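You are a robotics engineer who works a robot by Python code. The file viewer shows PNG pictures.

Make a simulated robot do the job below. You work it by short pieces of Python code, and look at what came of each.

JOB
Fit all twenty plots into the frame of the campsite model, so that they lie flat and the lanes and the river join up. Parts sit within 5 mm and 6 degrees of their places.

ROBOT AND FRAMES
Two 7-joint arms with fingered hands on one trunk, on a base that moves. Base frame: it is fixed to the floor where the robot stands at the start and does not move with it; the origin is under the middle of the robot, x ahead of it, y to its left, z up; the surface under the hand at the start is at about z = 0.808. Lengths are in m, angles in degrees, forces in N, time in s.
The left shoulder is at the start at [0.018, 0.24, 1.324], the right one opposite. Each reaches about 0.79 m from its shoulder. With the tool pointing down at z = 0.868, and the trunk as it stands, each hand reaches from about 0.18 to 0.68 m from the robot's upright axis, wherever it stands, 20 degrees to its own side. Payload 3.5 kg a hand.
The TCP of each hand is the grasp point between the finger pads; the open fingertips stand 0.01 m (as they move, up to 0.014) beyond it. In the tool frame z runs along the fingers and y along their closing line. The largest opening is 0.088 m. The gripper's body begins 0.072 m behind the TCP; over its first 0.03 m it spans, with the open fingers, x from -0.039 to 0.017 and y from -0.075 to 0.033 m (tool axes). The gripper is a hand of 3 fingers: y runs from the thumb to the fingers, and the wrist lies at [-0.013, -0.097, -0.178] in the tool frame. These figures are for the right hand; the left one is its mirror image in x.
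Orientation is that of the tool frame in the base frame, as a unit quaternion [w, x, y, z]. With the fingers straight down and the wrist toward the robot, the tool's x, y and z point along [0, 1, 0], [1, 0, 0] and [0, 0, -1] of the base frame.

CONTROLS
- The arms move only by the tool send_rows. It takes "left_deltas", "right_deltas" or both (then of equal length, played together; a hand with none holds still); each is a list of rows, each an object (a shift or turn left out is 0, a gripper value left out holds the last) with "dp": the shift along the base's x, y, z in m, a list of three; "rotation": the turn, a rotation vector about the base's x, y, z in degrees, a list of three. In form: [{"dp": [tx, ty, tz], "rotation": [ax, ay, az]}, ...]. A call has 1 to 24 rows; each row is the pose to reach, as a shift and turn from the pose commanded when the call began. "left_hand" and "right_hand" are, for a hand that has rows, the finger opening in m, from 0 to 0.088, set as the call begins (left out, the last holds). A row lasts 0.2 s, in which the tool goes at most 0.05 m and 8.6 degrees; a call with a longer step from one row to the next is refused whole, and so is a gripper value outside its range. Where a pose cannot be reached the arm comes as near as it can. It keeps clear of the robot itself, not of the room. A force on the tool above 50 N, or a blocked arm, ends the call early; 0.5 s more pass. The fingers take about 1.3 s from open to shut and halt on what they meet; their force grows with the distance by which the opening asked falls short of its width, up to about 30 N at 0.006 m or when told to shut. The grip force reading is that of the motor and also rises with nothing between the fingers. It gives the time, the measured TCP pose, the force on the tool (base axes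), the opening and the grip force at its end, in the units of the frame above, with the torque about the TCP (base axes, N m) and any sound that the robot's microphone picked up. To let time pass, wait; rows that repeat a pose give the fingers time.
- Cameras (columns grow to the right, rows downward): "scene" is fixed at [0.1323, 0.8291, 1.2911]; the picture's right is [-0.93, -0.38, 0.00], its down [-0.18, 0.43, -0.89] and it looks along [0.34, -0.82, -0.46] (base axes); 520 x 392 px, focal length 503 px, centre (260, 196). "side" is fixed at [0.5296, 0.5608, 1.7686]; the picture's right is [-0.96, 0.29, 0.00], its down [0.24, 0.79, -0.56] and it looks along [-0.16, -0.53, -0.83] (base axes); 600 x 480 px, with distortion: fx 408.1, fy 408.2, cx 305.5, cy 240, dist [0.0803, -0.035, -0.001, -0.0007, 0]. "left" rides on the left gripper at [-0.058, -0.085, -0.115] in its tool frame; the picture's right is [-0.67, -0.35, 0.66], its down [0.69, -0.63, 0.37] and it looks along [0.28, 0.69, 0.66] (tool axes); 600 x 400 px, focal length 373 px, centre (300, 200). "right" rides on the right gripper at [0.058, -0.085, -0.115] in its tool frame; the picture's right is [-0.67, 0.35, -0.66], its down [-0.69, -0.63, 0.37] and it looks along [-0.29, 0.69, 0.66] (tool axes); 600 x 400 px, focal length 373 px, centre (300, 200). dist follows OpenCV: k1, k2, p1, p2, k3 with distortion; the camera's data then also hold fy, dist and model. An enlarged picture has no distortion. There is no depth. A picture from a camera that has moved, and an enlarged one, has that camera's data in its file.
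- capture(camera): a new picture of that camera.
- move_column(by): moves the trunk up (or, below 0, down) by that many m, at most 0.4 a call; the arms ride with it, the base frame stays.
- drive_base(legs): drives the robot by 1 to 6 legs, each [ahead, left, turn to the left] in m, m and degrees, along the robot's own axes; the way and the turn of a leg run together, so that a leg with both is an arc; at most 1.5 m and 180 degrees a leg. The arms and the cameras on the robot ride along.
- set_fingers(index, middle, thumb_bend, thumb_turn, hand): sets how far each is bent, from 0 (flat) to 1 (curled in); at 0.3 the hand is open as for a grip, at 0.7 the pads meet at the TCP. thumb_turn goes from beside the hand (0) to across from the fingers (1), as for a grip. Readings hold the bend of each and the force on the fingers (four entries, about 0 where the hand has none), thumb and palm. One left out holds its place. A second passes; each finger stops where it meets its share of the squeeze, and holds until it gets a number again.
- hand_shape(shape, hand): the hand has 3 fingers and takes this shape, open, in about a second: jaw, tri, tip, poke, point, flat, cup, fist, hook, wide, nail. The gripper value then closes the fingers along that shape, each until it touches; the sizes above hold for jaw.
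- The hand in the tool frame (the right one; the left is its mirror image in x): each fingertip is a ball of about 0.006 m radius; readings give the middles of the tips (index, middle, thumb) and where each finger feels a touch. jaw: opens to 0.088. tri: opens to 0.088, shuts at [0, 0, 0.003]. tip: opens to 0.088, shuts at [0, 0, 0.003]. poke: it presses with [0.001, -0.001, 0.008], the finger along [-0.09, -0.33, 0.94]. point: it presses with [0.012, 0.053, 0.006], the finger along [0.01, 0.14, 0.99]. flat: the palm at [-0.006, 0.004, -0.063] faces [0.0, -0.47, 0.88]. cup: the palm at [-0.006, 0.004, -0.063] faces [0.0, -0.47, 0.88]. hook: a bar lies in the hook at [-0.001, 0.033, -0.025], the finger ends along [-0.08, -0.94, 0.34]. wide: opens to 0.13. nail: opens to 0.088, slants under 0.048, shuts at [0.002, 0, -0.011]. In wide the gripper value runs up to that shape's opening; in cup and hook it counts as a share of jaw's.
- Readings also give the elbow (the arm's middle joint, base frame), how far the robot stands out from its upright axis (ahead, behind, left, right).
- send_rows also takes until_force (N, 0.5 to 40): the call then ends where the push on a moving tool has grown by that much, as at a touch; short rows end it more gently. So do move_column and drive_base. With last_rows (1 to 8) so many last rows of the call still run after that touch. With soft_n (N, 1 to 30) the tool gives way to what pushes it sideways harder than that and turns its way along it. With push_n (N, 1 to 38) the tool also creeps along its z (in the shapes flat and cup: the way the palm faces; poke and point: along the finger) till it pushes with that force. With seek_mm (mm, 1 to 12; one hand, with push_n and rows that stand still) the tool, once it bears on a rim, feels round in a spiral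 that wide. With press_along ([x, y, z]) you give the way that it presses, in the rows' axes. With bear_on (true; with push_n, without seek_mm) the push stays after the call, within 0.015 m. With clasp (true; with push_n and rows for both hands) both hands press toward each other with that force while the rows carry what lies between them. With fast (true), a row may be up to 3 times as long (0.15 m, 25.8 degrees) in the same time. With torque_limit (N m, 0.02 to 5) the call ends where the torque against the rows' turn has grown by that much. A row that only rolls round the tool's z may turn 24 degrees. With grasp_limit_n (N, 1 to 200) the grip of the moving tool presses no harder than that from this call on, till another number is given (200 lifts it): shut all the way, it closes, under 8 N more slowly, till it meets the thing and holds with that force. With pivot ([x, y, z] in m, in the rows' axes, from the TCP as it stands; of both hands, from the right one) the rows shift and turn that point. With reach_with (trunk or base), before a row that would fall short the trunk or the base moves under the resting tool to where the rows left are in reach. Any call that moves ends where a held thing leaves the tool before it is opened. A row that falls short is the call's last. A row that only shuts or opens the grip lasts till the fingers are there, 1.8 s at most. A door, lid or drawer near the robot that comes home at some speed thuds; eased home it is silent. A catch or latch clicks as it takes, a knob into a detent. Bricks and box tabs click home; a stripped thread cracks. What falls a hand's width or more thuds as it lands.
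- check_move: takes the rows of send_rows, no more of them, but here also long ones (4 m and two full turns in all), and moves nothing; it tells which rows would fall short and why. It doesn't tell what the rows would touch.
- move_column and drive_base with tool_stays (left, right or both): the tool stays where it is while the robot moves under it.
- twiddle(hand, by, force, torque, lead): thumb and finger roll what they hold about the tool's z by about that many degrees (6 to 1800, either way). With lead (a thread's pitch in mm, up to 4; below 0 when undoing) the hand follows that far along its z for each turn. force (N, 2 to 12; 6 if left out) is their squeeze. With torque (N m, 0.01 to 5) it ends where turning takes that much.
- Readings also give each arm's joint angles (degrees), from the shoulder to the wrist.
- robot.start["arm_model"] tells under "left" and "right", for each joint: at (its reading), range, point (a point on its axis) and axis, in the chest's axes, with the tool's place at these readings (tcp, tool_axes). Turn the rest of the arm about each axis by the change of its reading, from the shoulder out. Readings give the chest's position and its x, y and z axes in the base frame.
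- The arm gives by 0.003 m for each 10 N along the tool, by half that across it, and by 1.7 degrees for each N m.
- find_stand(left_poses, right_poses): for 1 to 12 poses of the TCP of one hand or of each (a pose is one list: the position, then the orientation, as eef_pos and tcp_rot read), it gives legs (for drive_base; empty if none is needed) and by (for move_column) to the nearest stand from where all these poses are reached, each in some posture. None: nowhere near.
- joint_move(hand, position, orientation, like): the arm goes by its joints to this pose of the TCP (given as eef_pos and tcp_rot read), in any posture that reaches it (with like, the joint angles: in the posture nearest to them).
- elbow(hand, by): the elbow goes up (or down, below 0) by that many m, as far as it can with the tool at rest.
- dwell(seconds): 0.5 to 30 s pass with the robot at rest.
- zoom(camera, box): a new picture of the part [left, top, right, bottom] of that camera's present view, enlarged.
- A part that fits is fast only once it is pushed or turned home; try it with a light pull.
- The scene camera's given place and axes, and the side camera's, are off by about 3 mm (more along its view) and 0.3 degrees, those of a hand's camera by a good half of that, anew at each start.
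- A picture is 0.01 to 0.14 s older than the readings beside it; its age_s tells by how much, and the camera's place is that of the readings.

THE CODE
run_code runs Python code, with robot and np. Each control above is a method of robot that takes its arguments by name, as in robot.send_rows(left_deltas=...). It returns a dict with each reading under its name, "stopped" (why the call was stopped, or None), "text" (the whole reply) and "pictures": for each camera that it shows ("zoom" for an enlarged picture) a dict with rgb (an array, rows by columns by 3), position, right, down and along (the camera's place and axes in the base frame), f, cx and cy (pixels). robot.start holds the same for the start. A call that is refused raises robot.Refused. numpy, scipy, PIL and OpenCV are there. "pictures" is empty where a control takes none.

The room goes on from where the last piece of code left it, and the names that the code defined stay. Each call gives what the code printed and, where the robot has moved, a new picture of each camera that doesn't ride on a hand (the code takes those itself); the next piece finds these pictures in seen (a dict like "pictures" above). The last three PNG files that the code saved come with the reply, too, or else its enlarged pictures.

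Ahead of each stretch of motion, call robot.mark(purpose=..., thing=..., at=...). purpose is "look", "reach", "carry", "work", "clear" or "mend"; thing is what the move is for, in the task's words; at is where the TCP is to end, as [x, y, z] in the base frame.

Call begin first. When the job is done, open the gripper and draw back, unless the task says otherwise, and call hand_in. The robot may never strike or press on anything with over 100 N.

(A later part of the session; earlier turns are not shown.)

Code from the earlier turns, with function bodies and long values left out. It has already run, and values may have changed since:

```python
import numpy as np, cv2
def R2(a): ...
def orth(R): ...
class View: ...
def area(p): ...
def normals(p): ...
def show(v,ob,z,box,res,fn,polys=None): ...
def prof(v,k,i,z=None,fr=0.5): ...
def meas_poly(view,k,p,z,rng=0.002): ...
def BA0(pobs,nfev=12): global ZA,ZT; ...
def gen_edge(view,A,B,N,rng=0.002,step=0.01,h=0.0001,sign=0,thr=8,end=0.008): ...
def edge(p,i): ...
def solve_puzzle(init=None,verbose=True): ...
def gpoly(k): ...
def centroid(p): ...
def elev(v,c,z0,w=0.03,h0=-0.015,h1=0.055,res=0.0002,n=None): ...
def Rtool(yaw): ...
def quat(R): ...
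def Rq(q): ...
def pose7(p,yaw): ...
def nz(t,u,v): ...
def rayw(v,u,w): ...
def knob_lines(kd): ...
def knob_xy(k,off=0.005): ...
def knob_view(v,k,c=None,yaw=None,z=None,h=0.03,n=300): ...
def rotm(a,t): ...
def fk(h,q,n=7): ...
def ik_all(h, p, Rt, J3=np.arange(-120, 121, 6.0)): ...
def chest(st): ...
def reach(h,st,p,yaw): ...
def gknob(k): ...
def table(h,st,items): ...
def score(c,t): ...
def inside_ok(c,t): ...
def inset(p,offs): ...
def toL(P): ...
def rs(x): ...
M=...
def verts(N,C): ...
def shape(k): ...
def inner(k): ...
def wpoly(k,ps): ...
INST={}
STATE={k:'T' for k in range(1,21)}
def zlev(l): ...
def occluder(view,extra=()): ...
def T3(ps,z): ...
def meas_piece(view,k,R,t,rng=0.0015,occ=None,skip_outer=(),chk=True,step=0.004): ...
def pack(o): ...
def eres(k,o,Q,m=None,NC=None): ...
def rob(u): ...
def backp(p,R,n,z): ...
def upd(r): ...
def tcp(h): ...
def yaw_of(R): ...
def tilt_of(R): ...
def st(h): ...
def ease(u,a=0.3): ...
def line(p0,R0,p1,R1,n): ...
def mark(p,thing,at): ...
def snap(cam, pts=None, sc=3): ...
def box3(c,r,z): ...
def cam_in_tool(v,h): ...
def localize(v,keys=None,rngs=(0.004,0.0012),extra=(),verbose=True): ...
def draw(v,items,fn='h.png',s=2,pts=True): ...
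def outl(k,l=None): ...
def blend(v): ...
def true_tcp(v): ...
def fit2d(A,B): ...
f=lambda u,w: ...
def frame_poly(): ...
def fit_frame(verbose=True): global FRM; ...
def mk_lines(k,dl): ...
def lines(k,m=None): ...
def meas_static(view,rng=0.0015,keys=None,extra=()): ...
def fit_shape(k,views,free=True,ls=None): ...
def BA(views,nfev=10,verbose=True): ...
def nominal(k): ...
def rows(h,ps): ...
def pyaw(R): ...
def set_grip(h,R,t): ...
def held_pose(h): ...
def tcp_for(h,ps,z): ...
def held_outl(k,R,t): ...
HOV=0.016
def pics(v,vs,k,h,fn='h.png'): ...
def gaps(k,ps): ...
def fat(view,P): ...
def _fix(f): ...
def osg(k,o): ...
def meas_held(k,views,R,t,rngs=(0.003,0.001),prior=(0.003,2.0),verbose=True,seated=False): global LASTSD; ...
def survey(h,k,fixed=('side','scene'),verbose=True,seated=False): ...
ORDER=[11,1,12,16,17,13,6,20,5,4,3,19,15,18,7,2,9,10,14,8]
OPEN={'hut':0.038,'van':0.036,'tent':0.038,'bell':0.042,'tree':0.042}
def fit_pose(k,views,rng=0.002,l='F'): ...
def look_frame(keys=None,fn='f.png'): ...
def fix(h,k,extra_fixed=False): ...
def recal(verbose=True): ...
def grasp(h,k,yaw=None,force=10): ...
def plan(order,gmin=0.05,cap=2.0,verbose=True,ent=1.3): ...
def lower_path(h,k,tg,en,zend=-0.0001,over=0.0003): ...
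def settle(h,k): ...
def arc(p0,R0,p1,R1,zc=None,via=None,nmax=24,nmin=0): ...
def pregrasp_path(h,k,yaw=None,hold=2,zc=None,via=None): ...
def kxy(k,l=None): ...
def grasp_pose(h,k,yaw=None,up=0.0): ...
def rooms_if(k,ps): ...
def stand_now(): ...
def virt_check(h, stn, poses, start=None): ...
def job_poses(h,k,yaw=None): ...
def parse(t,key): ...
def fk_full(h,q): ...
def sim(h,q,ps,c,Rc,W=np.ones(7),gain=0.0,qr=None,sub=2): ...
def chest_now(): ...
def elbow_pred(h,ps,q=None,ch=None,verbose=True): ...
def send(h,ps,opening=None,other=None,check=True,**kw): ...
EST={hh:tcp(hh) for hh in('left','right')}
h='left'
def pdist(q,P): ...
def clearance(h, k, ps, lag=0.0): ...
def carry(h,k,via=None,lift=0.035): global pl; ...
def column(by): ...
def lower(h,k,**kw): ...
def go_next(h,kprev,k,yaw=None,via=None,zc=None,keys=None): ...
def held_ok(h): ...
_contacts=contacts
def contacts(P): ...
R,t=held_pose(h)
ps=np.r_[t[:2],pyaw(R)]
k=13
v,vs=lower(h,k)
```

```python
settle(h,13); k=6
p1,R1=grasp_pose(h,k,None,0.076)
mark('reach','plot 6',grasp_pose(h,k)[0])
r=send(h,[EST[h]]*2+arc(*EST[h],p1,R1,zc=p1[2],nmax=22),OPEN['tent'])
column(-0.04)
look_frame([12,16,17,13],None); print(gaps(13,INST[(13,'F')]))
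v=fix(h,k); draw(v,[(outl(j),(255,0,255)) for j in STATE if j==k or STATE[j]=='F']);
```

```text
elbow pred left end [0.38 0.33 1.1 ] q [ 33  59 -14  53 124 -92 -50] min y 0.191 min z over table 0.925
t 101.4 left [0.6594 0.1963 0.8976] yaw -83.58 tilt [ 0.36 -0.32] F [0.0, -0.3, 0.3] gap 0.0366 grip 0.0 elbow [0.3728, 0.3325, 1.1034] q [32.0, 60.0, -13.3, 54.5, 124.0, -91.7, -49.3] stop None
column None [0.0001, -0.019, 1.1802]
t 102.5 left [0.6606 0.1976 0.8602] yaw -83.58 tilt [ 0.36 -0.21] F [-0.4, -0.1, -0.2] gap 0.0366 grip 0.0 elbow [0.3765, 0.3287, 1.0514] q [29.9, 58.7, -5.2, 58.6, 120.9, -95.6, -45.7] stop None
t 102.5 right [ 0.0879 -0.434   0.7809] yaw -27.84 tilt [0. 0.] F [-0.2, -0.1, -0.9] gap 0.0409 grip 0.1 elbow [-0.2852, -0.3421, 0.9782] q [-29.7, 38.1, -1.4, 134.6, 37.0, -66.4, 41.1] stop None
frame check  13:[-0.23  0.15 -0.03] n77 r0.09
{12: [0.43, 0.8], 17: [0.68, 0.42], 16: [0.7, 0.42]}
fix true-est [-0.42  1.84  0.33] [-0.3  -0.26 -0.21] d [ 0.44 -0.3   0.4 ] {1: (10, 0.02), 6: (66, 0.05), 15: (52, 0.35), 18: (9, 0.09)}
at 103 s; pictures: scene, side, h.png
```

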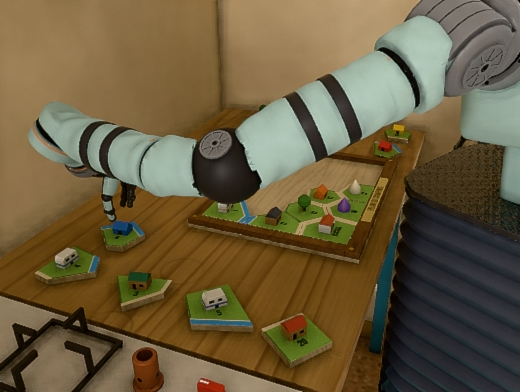

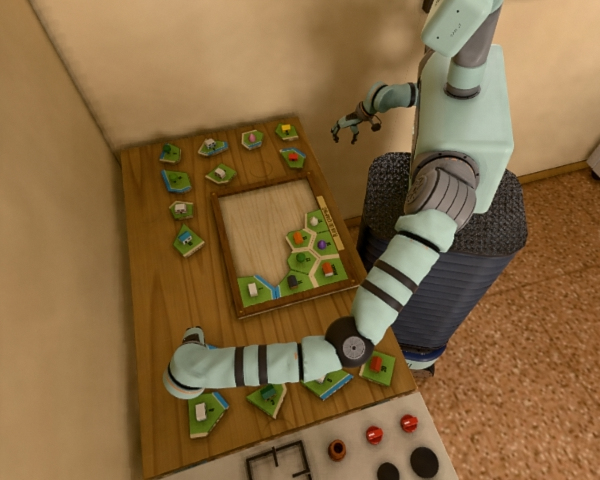

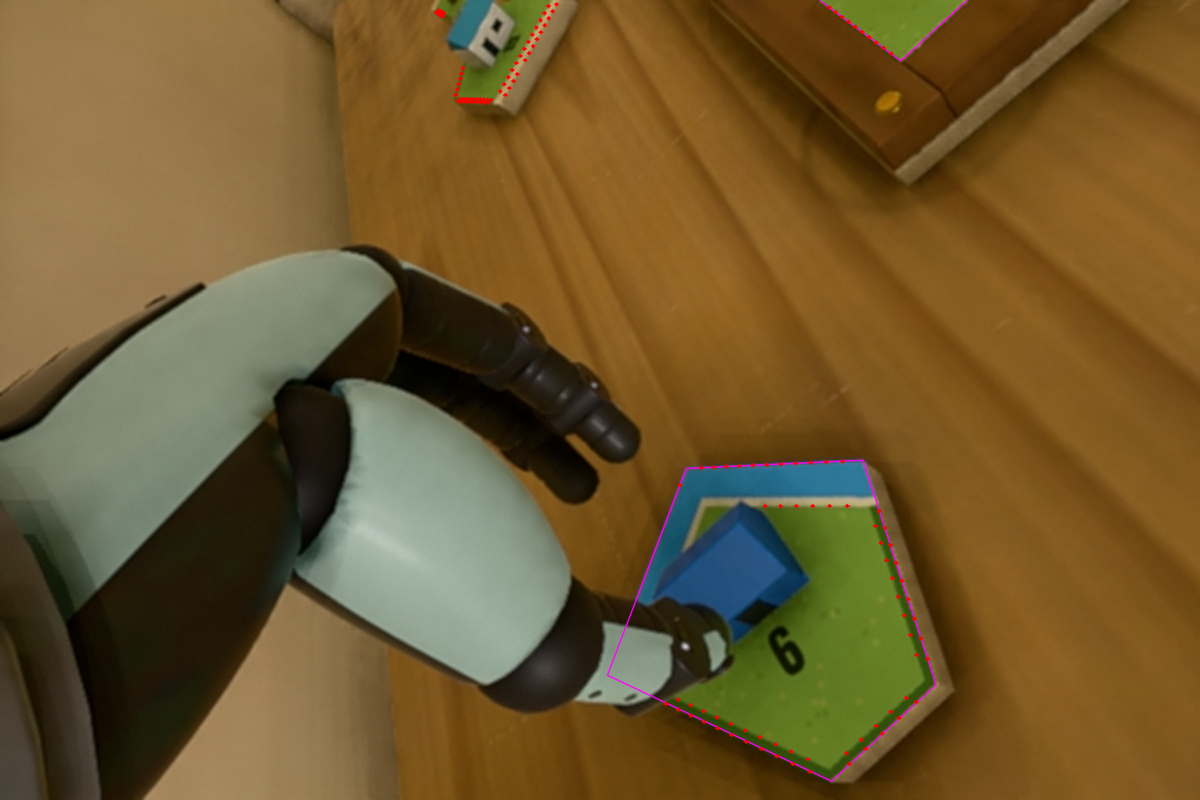

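```python
v,vs=grasp(h,k); assert held_ok(h)
pl=plan(ORDER); p1,R1=tcp_for(h,pl[k][1],M['ZA']+HOV); c0,Rc=chest_now()
for up in(0,0.04,0.06):
    p0=EST[h][0]+[0,0,up]; ps=arc(p0,EST[h][1],p1,R1,zc=p1[2]+0.035,via=[0.575,0.08]); ps2=ps+[tcp_for(h,pl[k][0],M['ZA'])]
    print(up); y,z,o=elbow_pred(h,ps2,ch=(c0+[0,0,up],Rc))
s0=stand_now()
for dz in(-0.14,-0.10,-0.06,0):
    stn=(s0[0],s0[1],s0[2],dz)
    for j in(20,5,4,3):
        ps=job_poses('left',j); s=''
        for p,R in(ps[1],ps[4]):
            Q,E,D=reach('left',stn,p,yaw_of(R)); s+=' | D %.3f '%D+(str(np.unique(Q[:,2]).astype(int)) if j==20 and p[1]<0 else '')
        print(dz,j,s)
```

```text
t 103.7 left [0.6613 0.1938 0.822 ] yaw -83.12 tilt [0. 0.] F [0.1, -0.6, -0.9] gap 0.0366 grip 0.0 elbow [0.3796, 0.3153, 1.0364] q [30.8, 55.0, -5.9, 53.2, 117.3, -92.8, -50.8] stop None
t 105.0 left [0.6609 0.1943 0.8217] yaw -83.12 tilt [0. 0.] F [-0.4, -0.2, 0.7] gap 0.0188 grip 9.9 elbow [0.3784, 0.3146, 1.035] q [30.6, 55.0, -5.9, 53.3, 117.3, -92.8, -50.8] stop None
   fingers [3.5, 3.2, 0.0, 0.0, 6.6, 0.0] tips [[-4.8, 14.1, 3.5], [10.0, 14.5, 2.4], [-0.2, -16.0, 2.4]] touch [[-0.0045, 0.0101, 0.0035], [0.0106, 0.0096, 0.0029], [-0.0001, -0.012, 0.0017]]
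held 6 [662.72 195.38 811.24] yaw -82.50 tilt [-0.12  0.03] moved [-0.71  0.63  0.87] sd [0.32 0.36 0.28 0.14 0.12 0.13] [('left', 88, '1234', 0.07), ('side', 14, '1', 0.08), ('scene', 100, '01234', 0.08)] static 35 0.20
   true-est [ 1.07 -0.15 -1.37] [0.07 0.07 0.19] d [0.09 0.22 0.32] seen [15]
6 target [-0.64  0.7  -0.  ] entry [ 1.5  -2.47  0.  ] room 2.00 {1: [1.93, 1.88], 12: [0.19, 0.05], 11: [0.05, 0.23]}
room {6: 2.0, 20: 2.0, 5: 2.0, 4: 2.0, 3: 2.0, 19: 1.96, 15: 2.0, 18: 2.0, 7: 2.0, 2: 1.29, 9: 2.0, 10: 1.72, 14: 1.98, 8: 1.29}
0
   elbow pred left end [0.3  0.31 0.95] q [  15   42  -32  129   46 -120  113] min y 0.293 min z over table 0.944
0.04
   elbow pred left end [0.24 0.29 0.95] q [   7   32  -27  123   31 -109   98] min y 0.275 min z over table 0.950
0.06
   elbow pred left end [0.22 0.28 0.96] q [   5   28  -25  120   25 -104   92] min y 0.267 min z over table 0.959
-0.14 20  | D 0.287  | D 0.468 [-78 -72 -66 -60 -54]
-0.14 5  | D 0.352  | D 0.543 
-0.14 4  | D 0.517  | D 0.489 
-0.14 3  | D 0.494  | D 0.437 
-0.1 20  | D 0.314  | D 0.484 [-96 -90 -84 -78 -72 -66 -60]
-0.1 5  | D 0.375  | D 0.557 
-0.1 4  | D 0.532  | D 0.505 
-0.1 3  | D 0.510  | D 0.454 
-0.06 20  | D 0.344  | D 0.503 [-120 -114 -108 -102  -96  -90  -84  -78  -72  -66  -60]
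-0.06 5  | D 0.400  | D 0.573 
-0.06 4  | D 0.550  | D 0.523 
-0.06 3  | D 0.529  | D 0.475 
0 20  | D 0.391  | D 0.536 [-120 -114 -108 -102  -96  -90  -84  -78  -72  -66]
0 5  | D 0.441  | D 0.602 
0 4  | D 0.581  | D 0.555 
0 3  | D 0.561  | D 0.509
at 105 s; pictures: scene, side, 620_zoom.png, 622_zoom.png, 623_zoom.png
```

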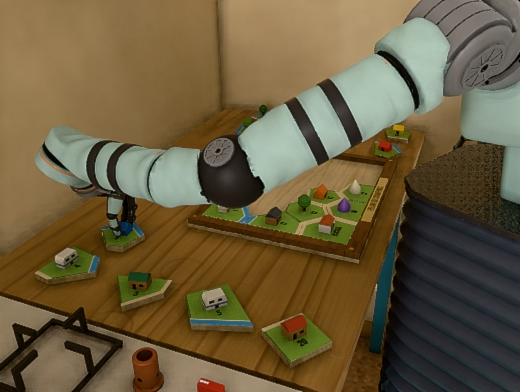

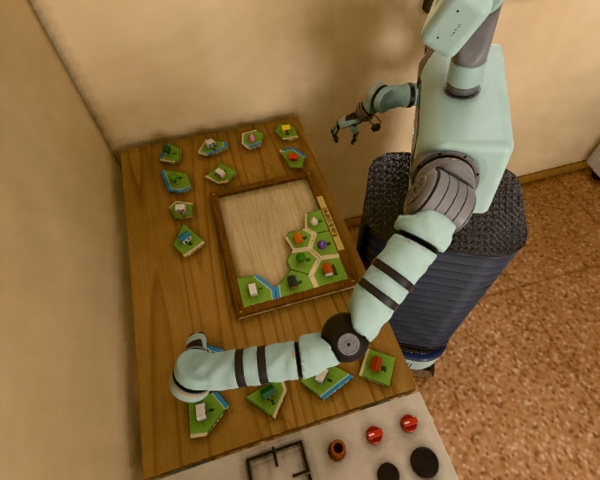

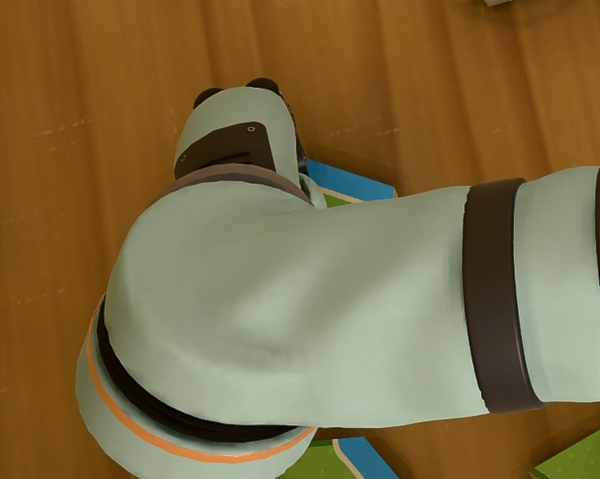

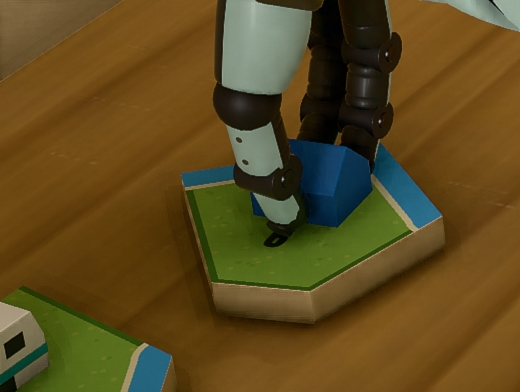

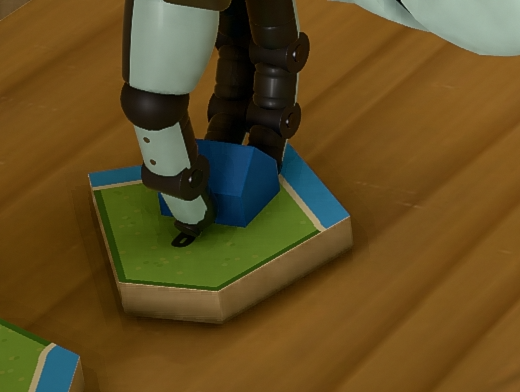

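```python
ORDER=[11,1,12,16,17,13,6,5,4,3,20,19,15,18,7,2,9,10,14,8]
v,vs=carry(h,k,via=[0.575,0.08]); pics(v,vs,k,h)
def ready(h,k,tol=0.003):
    R,t=held_pose(h); return np.linalg.norm(pl[k][1][:2]-t[:2])<tol and abs(pl[k][1][2]-pyaw(R))<3 and np.abs(np.degrees(R[:2,2])).max()<3 and LASTSD[:3].max()<0.3 and 0.0135<t[2]-M['ZA']<0.019
print(ready(h,k))
```

```text
6 target [-0.64  0.7  -0.  ] entry [ 1.5  -2.47  0.  ] room 2.00 {1: [1.93, 1.88], 12: [0.19, 0.05], 11: [0.05, 0.23]}
room {6: 2.0, 5: 2.0, 4: 2.0, 3: 2.0, 20: 2.0, 19: 1.96, 15: 2.0, 18: 2.0, 7: 2.0, 2: 1.29, 9: 2.0, 10: 1.72, 14: 1.98, 8: 1.29}
   lift 0.035 clearance 15.1 mm to 11 19 rows
   elbow pred left end [0.3  0.3  0.95] q [  16   41  -29  130   49 -124  114] min y 0.293 min z over table 0.944
t 109.3 left [0.459  0.0175 0.8478] yaw -0.65 tilt [-0.16 -0.16] F [0.8, 0.6, 0.8] gap 0.0172 grip 9.9 elbow [0.2973, 0.3012, 0.9447] q [15.1, 40.1, -29.1, 130.8, 49.4, -125.3, 113.5] stop None
held 6 [457.86  17.19 835.89] yaw 0.39 tilt [1.18 1.61] moved [-0.13 -0.11 -0.7 ] sd [0.05 0.08 0.12 0.21 0.28 0.12] [('left', 73, '1234', 0.04), ('side', 67, '01234', 0.05), ('scene', 39, '04', 0.06)] static 40 0.10
   true-est [-1.54 -0.84  1.28] [-0.06  0.02 -0.04] d [ 0.83  0.15 -0.15] seen [1, 11, 12]
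to entry [1.61 0.99] -0.35 height 16.60
True
at 109 s; pictures: scene, side, h.png
```

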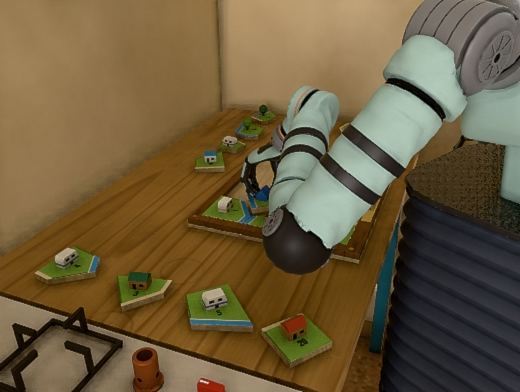

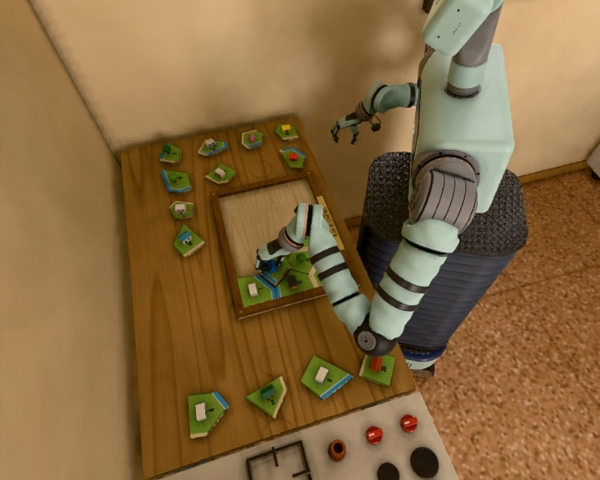

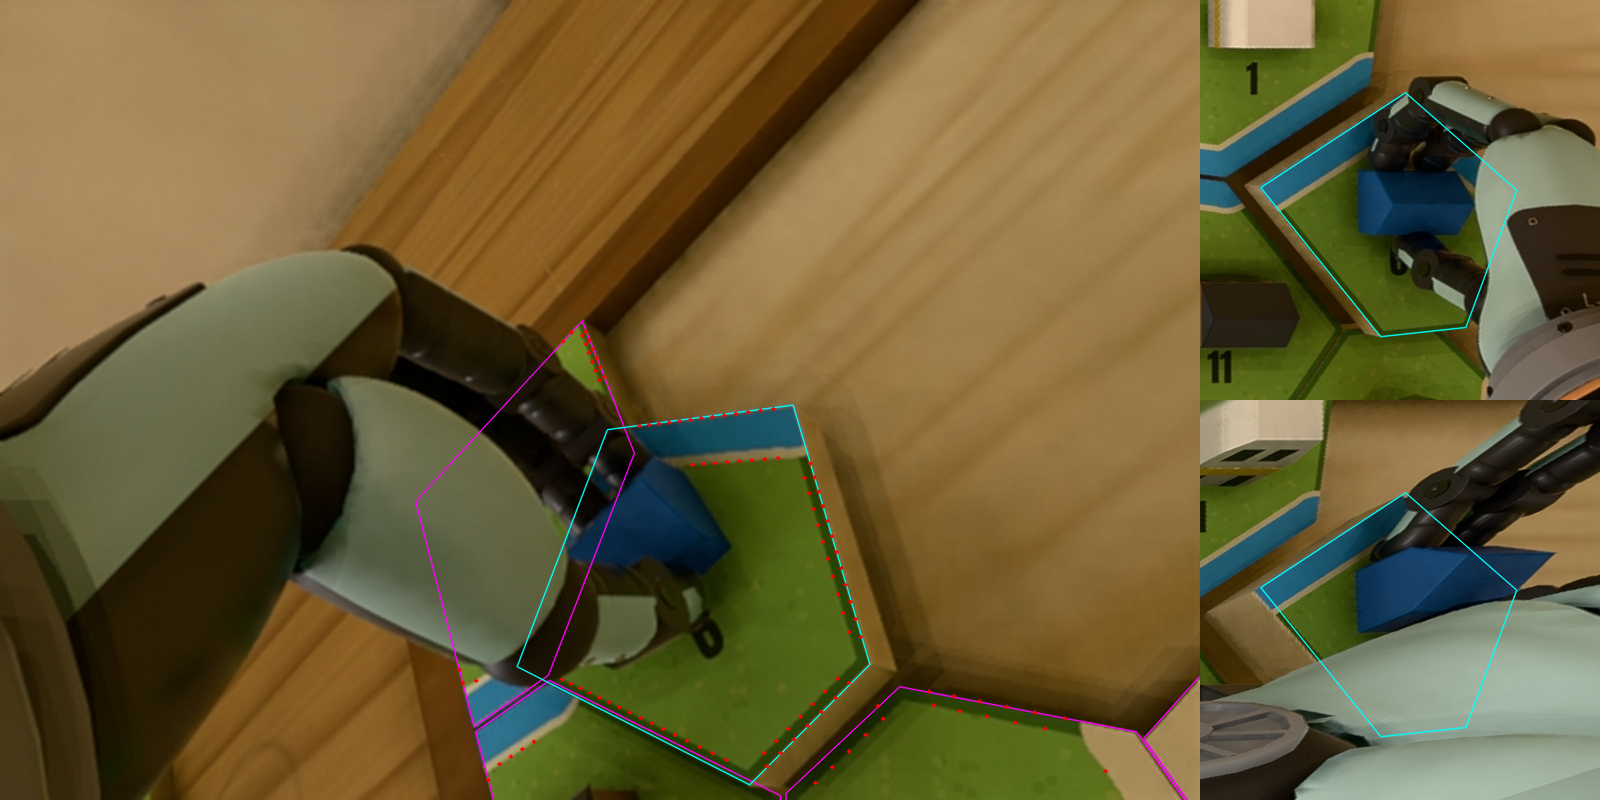

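```python
v,vs=lower(h,k,over=0.0008); pics(v,vs,k,h)
```

```text
t 111.7 left [0.4593 0.0197 0.8303] yaw -1.15 tilt [0.91 1.53] F [-0.1, -0.6, 1.1] gap 0.0172 grip 9.7 elbow [0.2961, 0.3053, 0.9467] q [14.6, 40.9, -32.0, 128.9, 44.7, -121.6, 112.3] stop None
held 6 [458.18  20.33 819.38] yaw 0.17 tilt [ 0.26 -0.06] moved [-0.25 -0.28  0.49] sd [0.05 0.07 0.11 0.2  0.29 0.13] [('left', 66, '1234', 0.04), ('side', 37, '01234', 0.03), ('scene', 14, '04', 0.01)] static 61 0.05
   true-est [ 0.78 -0.87 -0.1 ] [ 0.12  0.2  -0.01] d [ 0.33  0.38 -0.98] seen [1, 11, 12]
to target [-0.21  0.32 -0.14] height 0.09 gaps {1: [1.87, 1.97], 12: [0.41, 0.2], 11: [0.51, 0.53]}
rooms {2: 1.26, 10: 1.63, 8: 1.26}
at 112 s; pictures: scene, side, h.png
```

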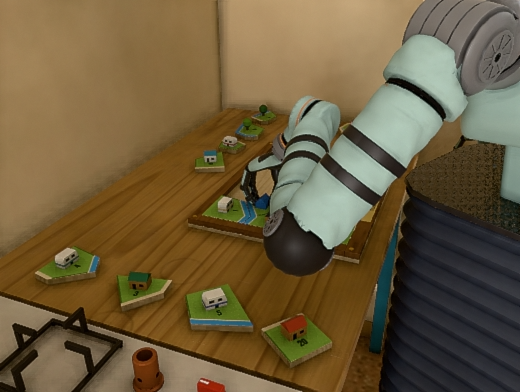

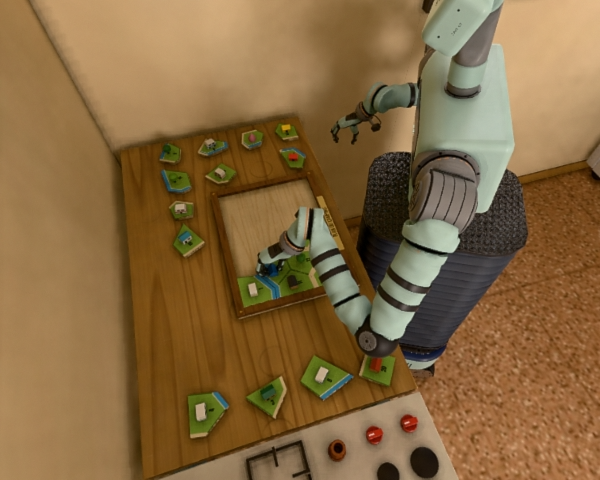

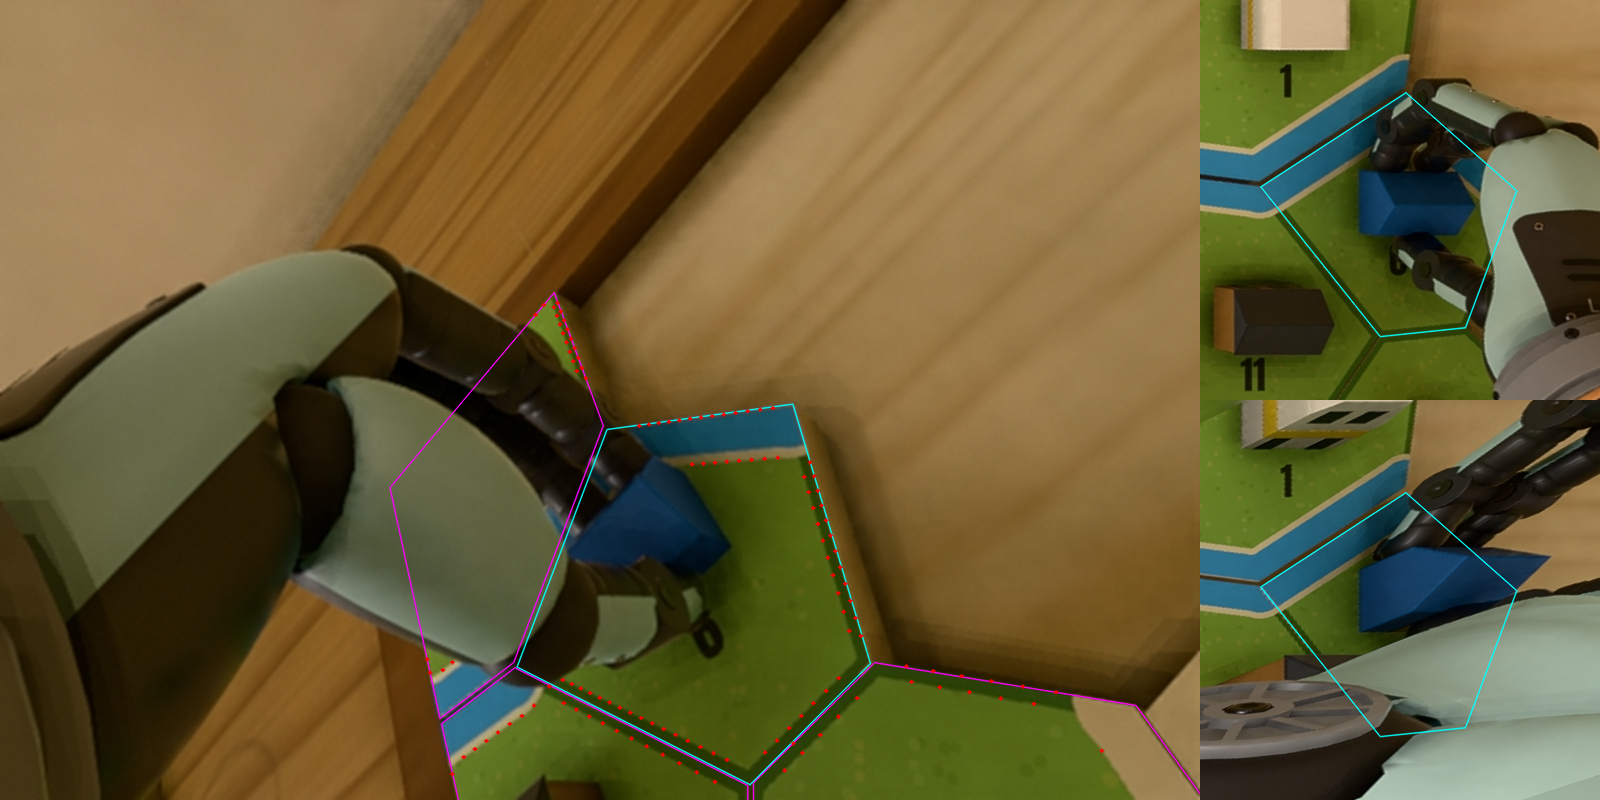

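```python
k=5; v=go_next(h,6,k,via=[0.48,0.17])
v,vs=grasp(h,k); assert held_ok(h)
v,vs=carry(h,k,via=[0.52,0.04]); pics(v,vs,k,h); print(ready(h,k))
```

```text
elbow pred left end [0.1  0.48 1.13] q [-54  60  32 121 100 -46 -19] min y 0.291 min z over table 0.940
t 116.8 left [0.4129 0.3148 0.8591] yaw -44.35 tilt [-0.02 -0.26] F [-0.1, -0.1, -0.3] gap 0.0364 grip 0.0 elbow [0.0851, 0.4697, 1.106] q [-50.9, 54.7, 34.1, 121.3, 100.0, -53.4, -17.6] stop None
frame check  12:[-0.15  0.04  0.06] n46 r0.05 6:[-0.04  0.07 -0.08] n57 r0.02
{1: [1.86, 1.85], 12: [0.48, 0.35], 11: [0.45, 0.52]}
fix true-est [-0.89  1.75 -0.88] [-0.24  0.    0.18] d [-0.72 -0.16 -0.51] {1: (10, 0.39), 3: (6, 0.11), 5: (84, 0.04)}
t 118.1 left [0.4154 0.3111 0.8252] yaw -44.82 tilt [-0.03  0.36] F [0.1, 0.7, 0.4] gap 0.0364 grip 0.0 elbow [0.0887, 0.4623, 1.0777] q [-46.0, 52.3, 27.5, 117.7, 95.3, -52.3, -20.2] stop None
t 119.6 left [0.4153 0.3112 0.8252] yaw -44.82 tilt [-0.03  0.36] F [0.3, -0.5, -0.3] gap 0.014 grip 9.3 elbow [0.0887, 0.4623, 1.0777] q [-46.0, 52.3, 27.5, 117.7, 95.3, -52.3, -20.2] stop None
   fingers [4.8, 3.7, 0.0, 0.1, 8.5, 0.0] tips [[-4.6, 11.1, 3.3], [10.0, 9.9, 2.6], [-0.9, -14.8, 1.2]] touch [[-0.0048, 0.0067, 0.0036], [0.0086, 0.0061, 0.0032], [-0.0001, -0.0113, 0.0024]]
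held 5 [415.5  314.77 811.31] yaw -42.51 tilt [-0.21 -0.15] moved [-1.42  2.03  0.  ] sd [0.05 0.07 0.08 0.1  0.09 0.08] [('left', 88, '0123', 0.05), ('side', 61, '023', 0.06), ('scene', 118, '0123', 0.08)] static 25 0.07
   true-est [ 0.66 -1.14 -0.16] [ 0.38 -0.03 -0.38] d [ 0.12  0.63 -0.42] seen [3]
5 target [ 0.37 -0.5  -0.  ] entry [-1.25  1.25  0.  ] room 2.00 {'fr10': [0.16, 0.05], 'fr0-1': [0.05, 0.08]}
room {5: 2.0, 4: 2.0, 3: 2.0, 20: 2.0, 19: 1.96, 15: 2.0, 18: 2.0, 7: 2.0, 2: 1.28, 9: 2.0, 10: 1.69, 14: 2.0, 8: 1.33}
   lift 0.035 clearance 13.5 mm to 11 24 rows
   elbow pred left end [0.36 0.05 0.99] q [  55    9  -43   74   41 -113  112] min y 0.045 min z over table 0.971
t 125.5 left [ 0.5155 -0.2486  0.8491] yaw -2.43 tilt [-0.01 -0.32] F [-0.3, -1.1, -1.5] gap 0.0122 grip 9.7 elbow [0.3559, 0.045, 0.9909] q [53.5, 8.4, -41.3, 75.6, 39.9, -113.9, 111.0] stop None
held 5 [ 513.75 -247.42  835.1 ] yaw -0.81 tilt [1.05 3.22] moved [ 0.01 -1.1  -0.15] sd [0.06 0.09 0.1  0.12 0.11 0.08] [('left', 91, '0123', 0.08), ('side', 101, '0123', 0.13), ('scene', 57, '023', 0.08)] static 125 0.14
   true-est [0.18 0.08 0.15] [-0.21 -0.23  0.02] d [ 0.53 -0.44 -0.02] seen [10, 18, 19]
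to entry [-0.41  0.7 ] 0.85 height 15.81
False
at 126 s; pictures: scene, side, h.png
```

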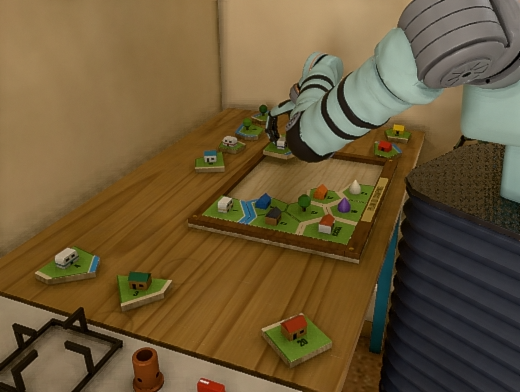

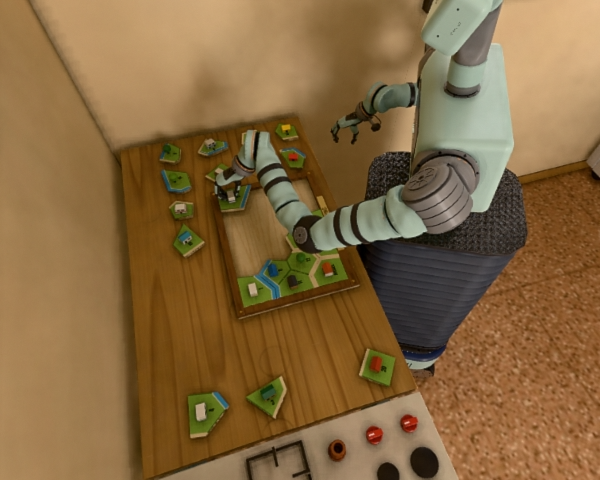

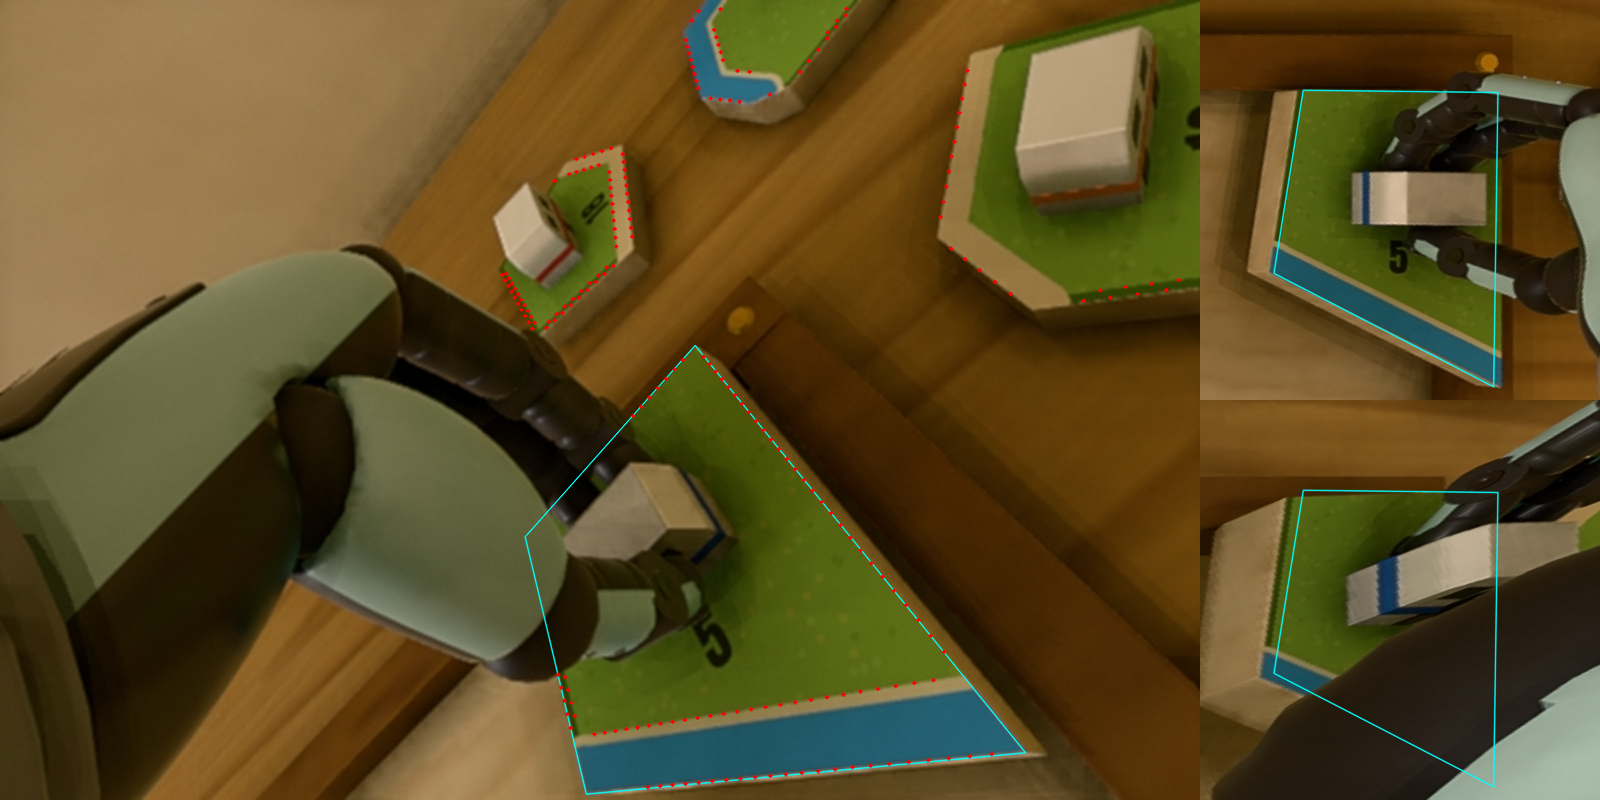

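```python
v,vs=lower(h,k,over=0.0008); pics(v,vs,k,h)
```

```text
t 127.3 left [ 0.5174 -0.251   0.8342] yaw -1.24 tilt [0.85 3.39] F [-0.4, -0.5, -0.6] gap 0.0122 grip 10.3 elbow [0.3485, 0.0333, 0.9935] q [54.9, 6.0, -43.0, 69.5, 37.7, -113.3, 111.5] stop None
held 5 [ 514.9  -248.27  819.42] yaw 0.05 tilt [ 0.06 -0.22] moved [-0.42  0.08 -0.02] sd [0.06 0.08 0.07 0.1  0.07 0.07] [('left', 89, '0123', 0.04), ('side', 106, '0123', 0.08), ('scene', 84, '0123', 0.07)] static 113 0.10
   true-est [-0.12  0.21  0.45] [0.19 0.06 0.33] d [-0.23  1.   -0.45] seen [10, 18, 19]
to target [-0.3   0.3  -0.02] height 0.13 gaps {'fr10': [-0.13, -0.26], 'fr0-1': [-0.24, -0.24]}
rooms {2: 1.28, 10: 1.64, 8: 1.35}
at 127 s; pictures: scene, side, h.png
```

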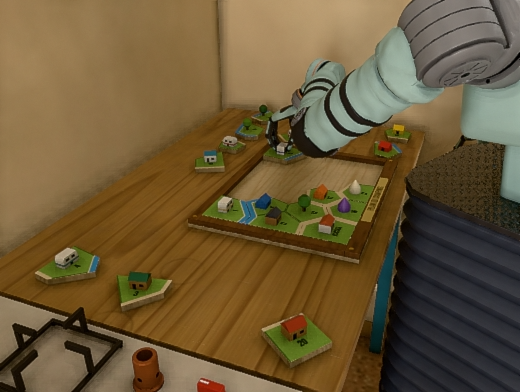

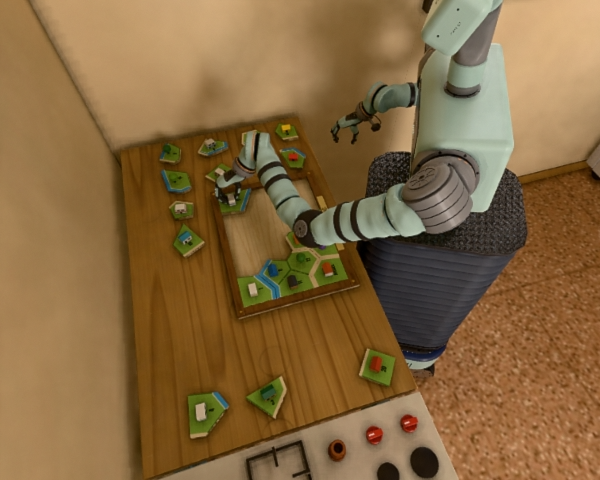

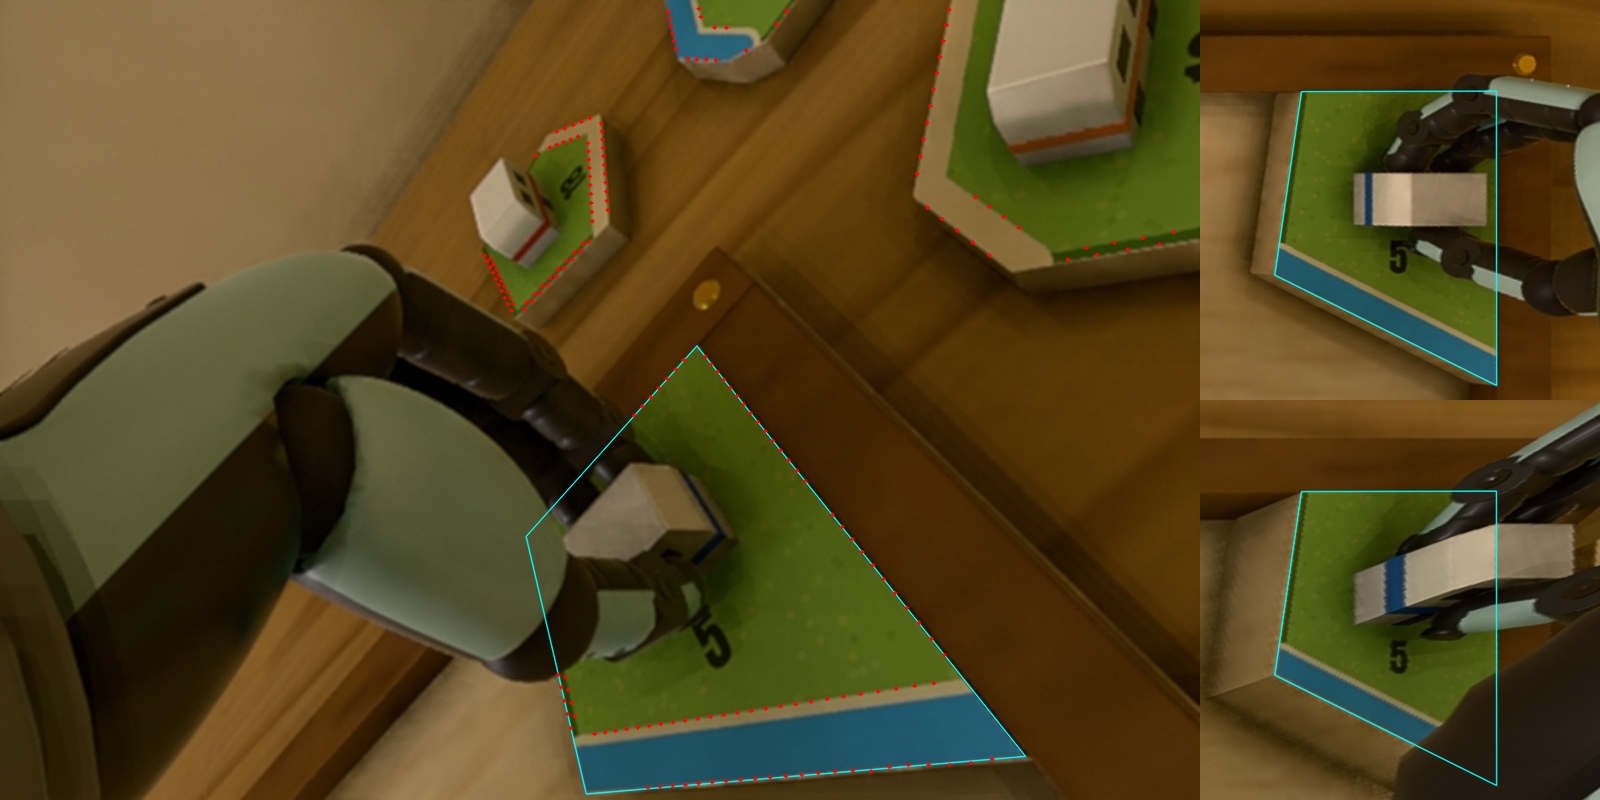

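```python
def contacts(P):
    out=[]
    for a,b,E,n,g in _contacts(P):
        if b is None: g-=-0.00015 if n[0]>0.9 else (0.0001 if n[1]<-0.9 else 0.00033)
        else: g+=0.00015
        out.append((a,b,E,n,g))
    return out
k=4; v=go_next(h,5,k)
v,vs=grasp(h,k); assert held_ok(h)
v,vs=carry(h,k,via=[0.62,0.07]); pics(v,vs,k,h); print(ready(h,k))
```

```text
elbow pred left end [0.31 0.39 1.04] q [  9  63   5  79  69 -66  35] min y 0.030 min z over table 0.968
t 134.1 left [0.6883 0.3083 0.862 ] yaw -3.56 tilt [-0.16  0.01] F [-1.2, -0.8, -0.2] gap 0.0345 grip 0.1 elbow [0.313, 0.3917, 1.0432] q [9.2, 63.2, 4.5, 79.1, 69.6, -65.9, 35.6] stop None
frame check  5:[-0.07 -0.47 -0.07] n98 r0.06
{'fr10': [0.0, -0.05], 'fr0-1': [-0.52, -0.4]}
fix true-est [-0.07 -0.24  0.35] [-0.01  0.12  0.01] d [-0.19  1.03  0.11] {4: (73, 0.07)}
t 135.4 left [0.6879 0.309  0.8245] yaw -3.56 tilt [-0.16  0.01] F [0.0, 0.7, 1.0] gap 0.0345 grip 0.1 elbow [0.3099, 0.3823, 1.0273] q [10.0, 59.7, 2.4, 75.1, 66.0, -60.9, 32.3] stop None
t 136.9 left [0.688  0.3091 0.8244] yaw -3.56 tilt [-0.16  0.01] F [1.0, 0.7, 0.1] gap 0.0147 grip 10.2 elbow [0.3099, 0.3823, 1.0273] q [10.0, 59.6, 2.4, 75.1, 65.9, -60.9, 32.4] stop None
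   fingers [5.8, 2.8, 0.0, 0.0, 8.7, 0.0] tips [[-5.2, 12.9, 3.1], [10.0, 13.8, 2.4], [0.0, -12.3, 1.8]] touch [[-0.0049, 0.009, 0.0031], [0.0089, 0.0093, 0.0033], [0.0, -0.0097, 0.0015]]
nothing seen
held 4 [688.76 310.75 811.63] yaw -4.70 tilt [ 0.37 -0.07] moved [-0.    0.05  1.38] sd [0.07 0.06 0.07 0.09 0.08 0.11] [('left', 98, '0123', 0.06), ('side', 54, '034', 0.03), ('scene', 103, '01234', 0.03)] 
   true-est [-0.03 -0.76 -0.85] [0.   0.12 0.01] d [ 0.52 -0.45 -0.81] seen []
4 target [ 0.58 -0.65 -0.  ] entry [-1.25  0.34  0.  ] room 2.00 {'fr10': [0.08, 0.05], 5: [1.82, 1.76]}
room {4: 2.0, 3: 2.0, 20: 2.0, 19: 2.0, 15: 2.0, 18: 2.0, 7: 2.0, 2: 1.33, 9: 2.0, 10: 1.64, 14: 2.0, 8: 1.46}
   lift 0.035 clearance 23.2 mm to 5 21 rows
   elbow pred left end [0.35 0.11 0.96] q [  44   16  -37   90   42 -121  113] min y 0.105 min z over table 0.961
t 142.1 left [ 0.5248 -0.1711  0.847 ] yaw 0.65 tilt [ 0.73 -0.08] F [0.5, -0.1, -0.5] gap 0.0142 grip 9.7 elbow [0.3489, 0.1093, 0.9551] q [42.9, 15.7, -36.2, 91.7, 40.5, -121.3, 111.7] stop None
held 4 [ 524.   -168.7   835.41] yaw 0.53 tilt [-0.13  1.65] moved [-0.15 -0.14 -0.57] sd [0.06 0.09 0.09 0.11 0.12 0.1 ] [('left', 98, '0123', 0.06), ('side', 94, '01234', 0.11), ('scene', 38, '034', 0.13)] static 112 0.16
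   true-est [0.78 0.16 0.46] [ 0.02 -0.46 -0.37] d [ 0.26 -0.2  -1.05] seen [5, 15, 18]
to entry [-0.55 -0.23] -0.49 height 16.12
True
at 142 s; pictures: scene, side, h.png
```

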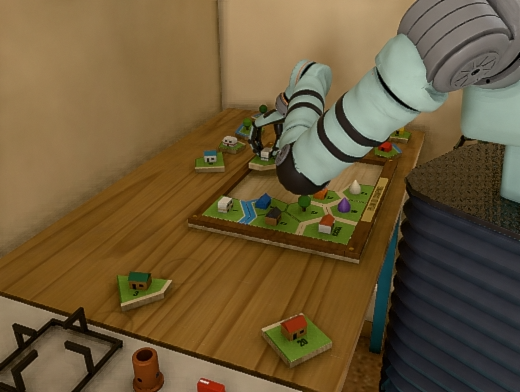

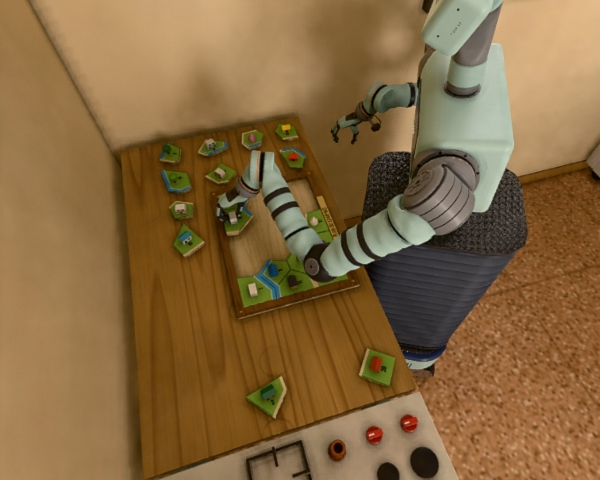

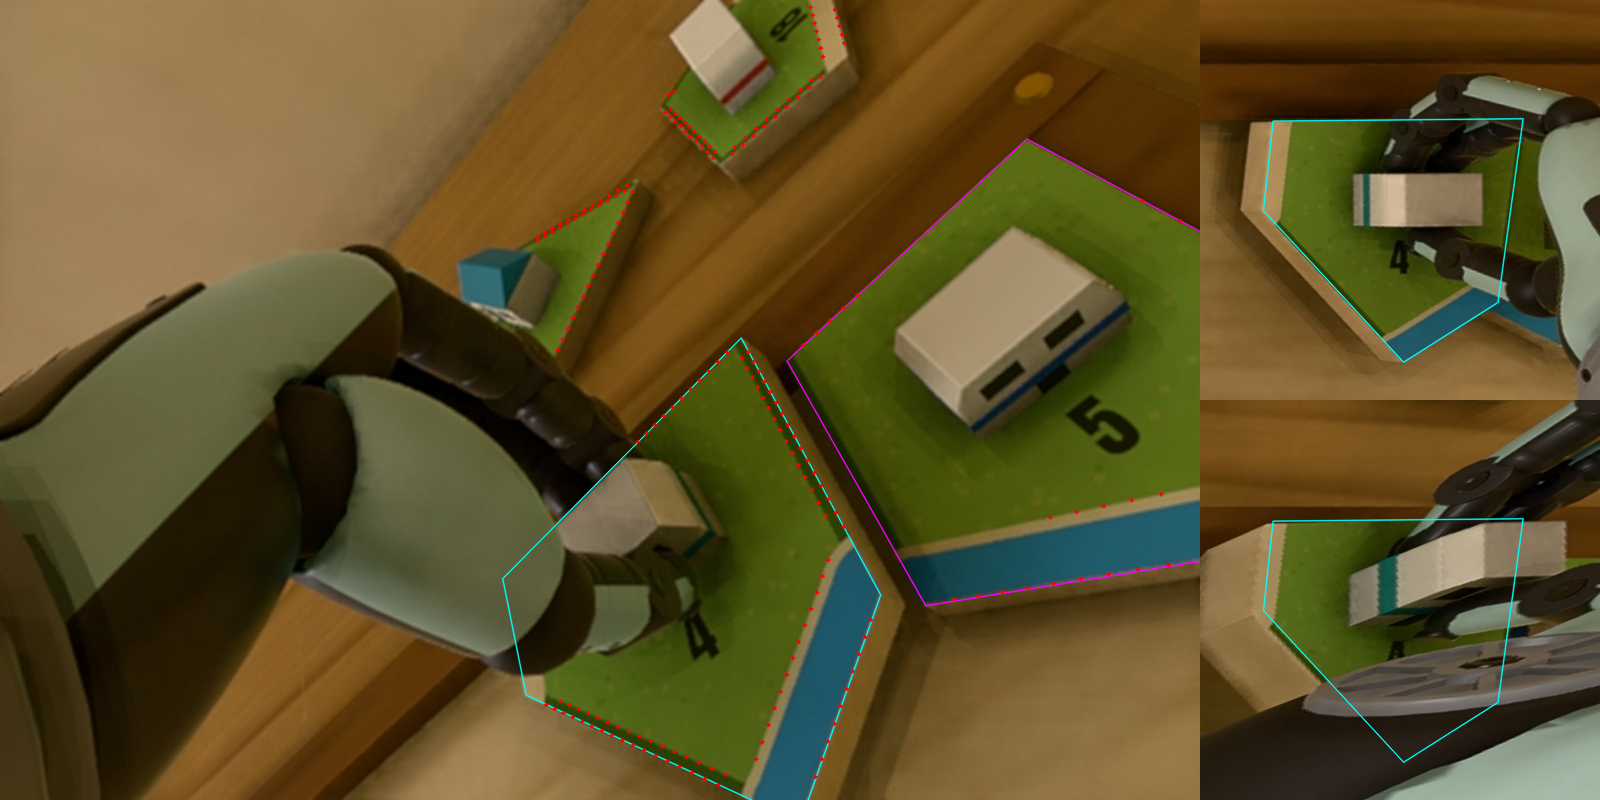

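```python
def contacts(P):
    out=[]
    for a,b,E,n,g in _contacts(P):
        if b is None: g-=-0.00015 if n[0]>0.9 else (-0.0002 if n[1]<-0.9 else 0.00033)
        else: g+=0.00015
        out.append((a,b,E,n,g))
    return out
pl=plan(ORDER)
v,vs=lower(h,k,over=0.0007); pics(v,vs,k,h)
```

```text
4 target [ 0.58 -0.95 -0.  ] entry [-1.25  0.53  0.  ] room 2.00 {'fr10': [0.08, 0.05], 5: [1.52, 1.46]}
room {4: 2.0, 3: 2.0, 20: 2.0, 19: 2.0, 15: 2.0, 18: 2.0, 7: 2.0, 2: 1.33, 9: 2.0, 10: 1.64, 14: 2.0, 8: 1.59}
t 144.0 left [ 0.5251 -0.1724  0.8325] yaw 0.80 tilt [0.47 1.62] F [-0.2, 0.1, 0.2] gap 0.0136 grip 9.9 elbow [0.3519, 0.1088, 0.9587] q [43.8, 16.1, -38.9, 88.6, 40.3, -119.4, 112.3] stop None
held 4 [ 524.53 -169.01  819.37] yaw 0.35 tilt [-0.05 -0.04] moved [ 0.21  0.06 -0.45] sd [0.06 0.06 0.07 0.1  0.1  0.1 ] [('left', 82, '0123', 0.05), ('side', 91, '01234', 0.03), ('scene', 45, '034', 0.1)] static 140 0.09
   true-est [-0.77  0.86  0.47] [-0.03 -0.    0.47] d [ 0.06  0.85 -0.52] seen [5, 15, 18]
to target [ 0.16 -0.55 -0.31] height 0.07 gaps {'fr10': [0.48, -0.02], 5: [2.23, 1.82]}
rooms {2: 1.33, 10: 1.64, 8: 1.59}
at 144 s; pictures: scene, side, h.png
```

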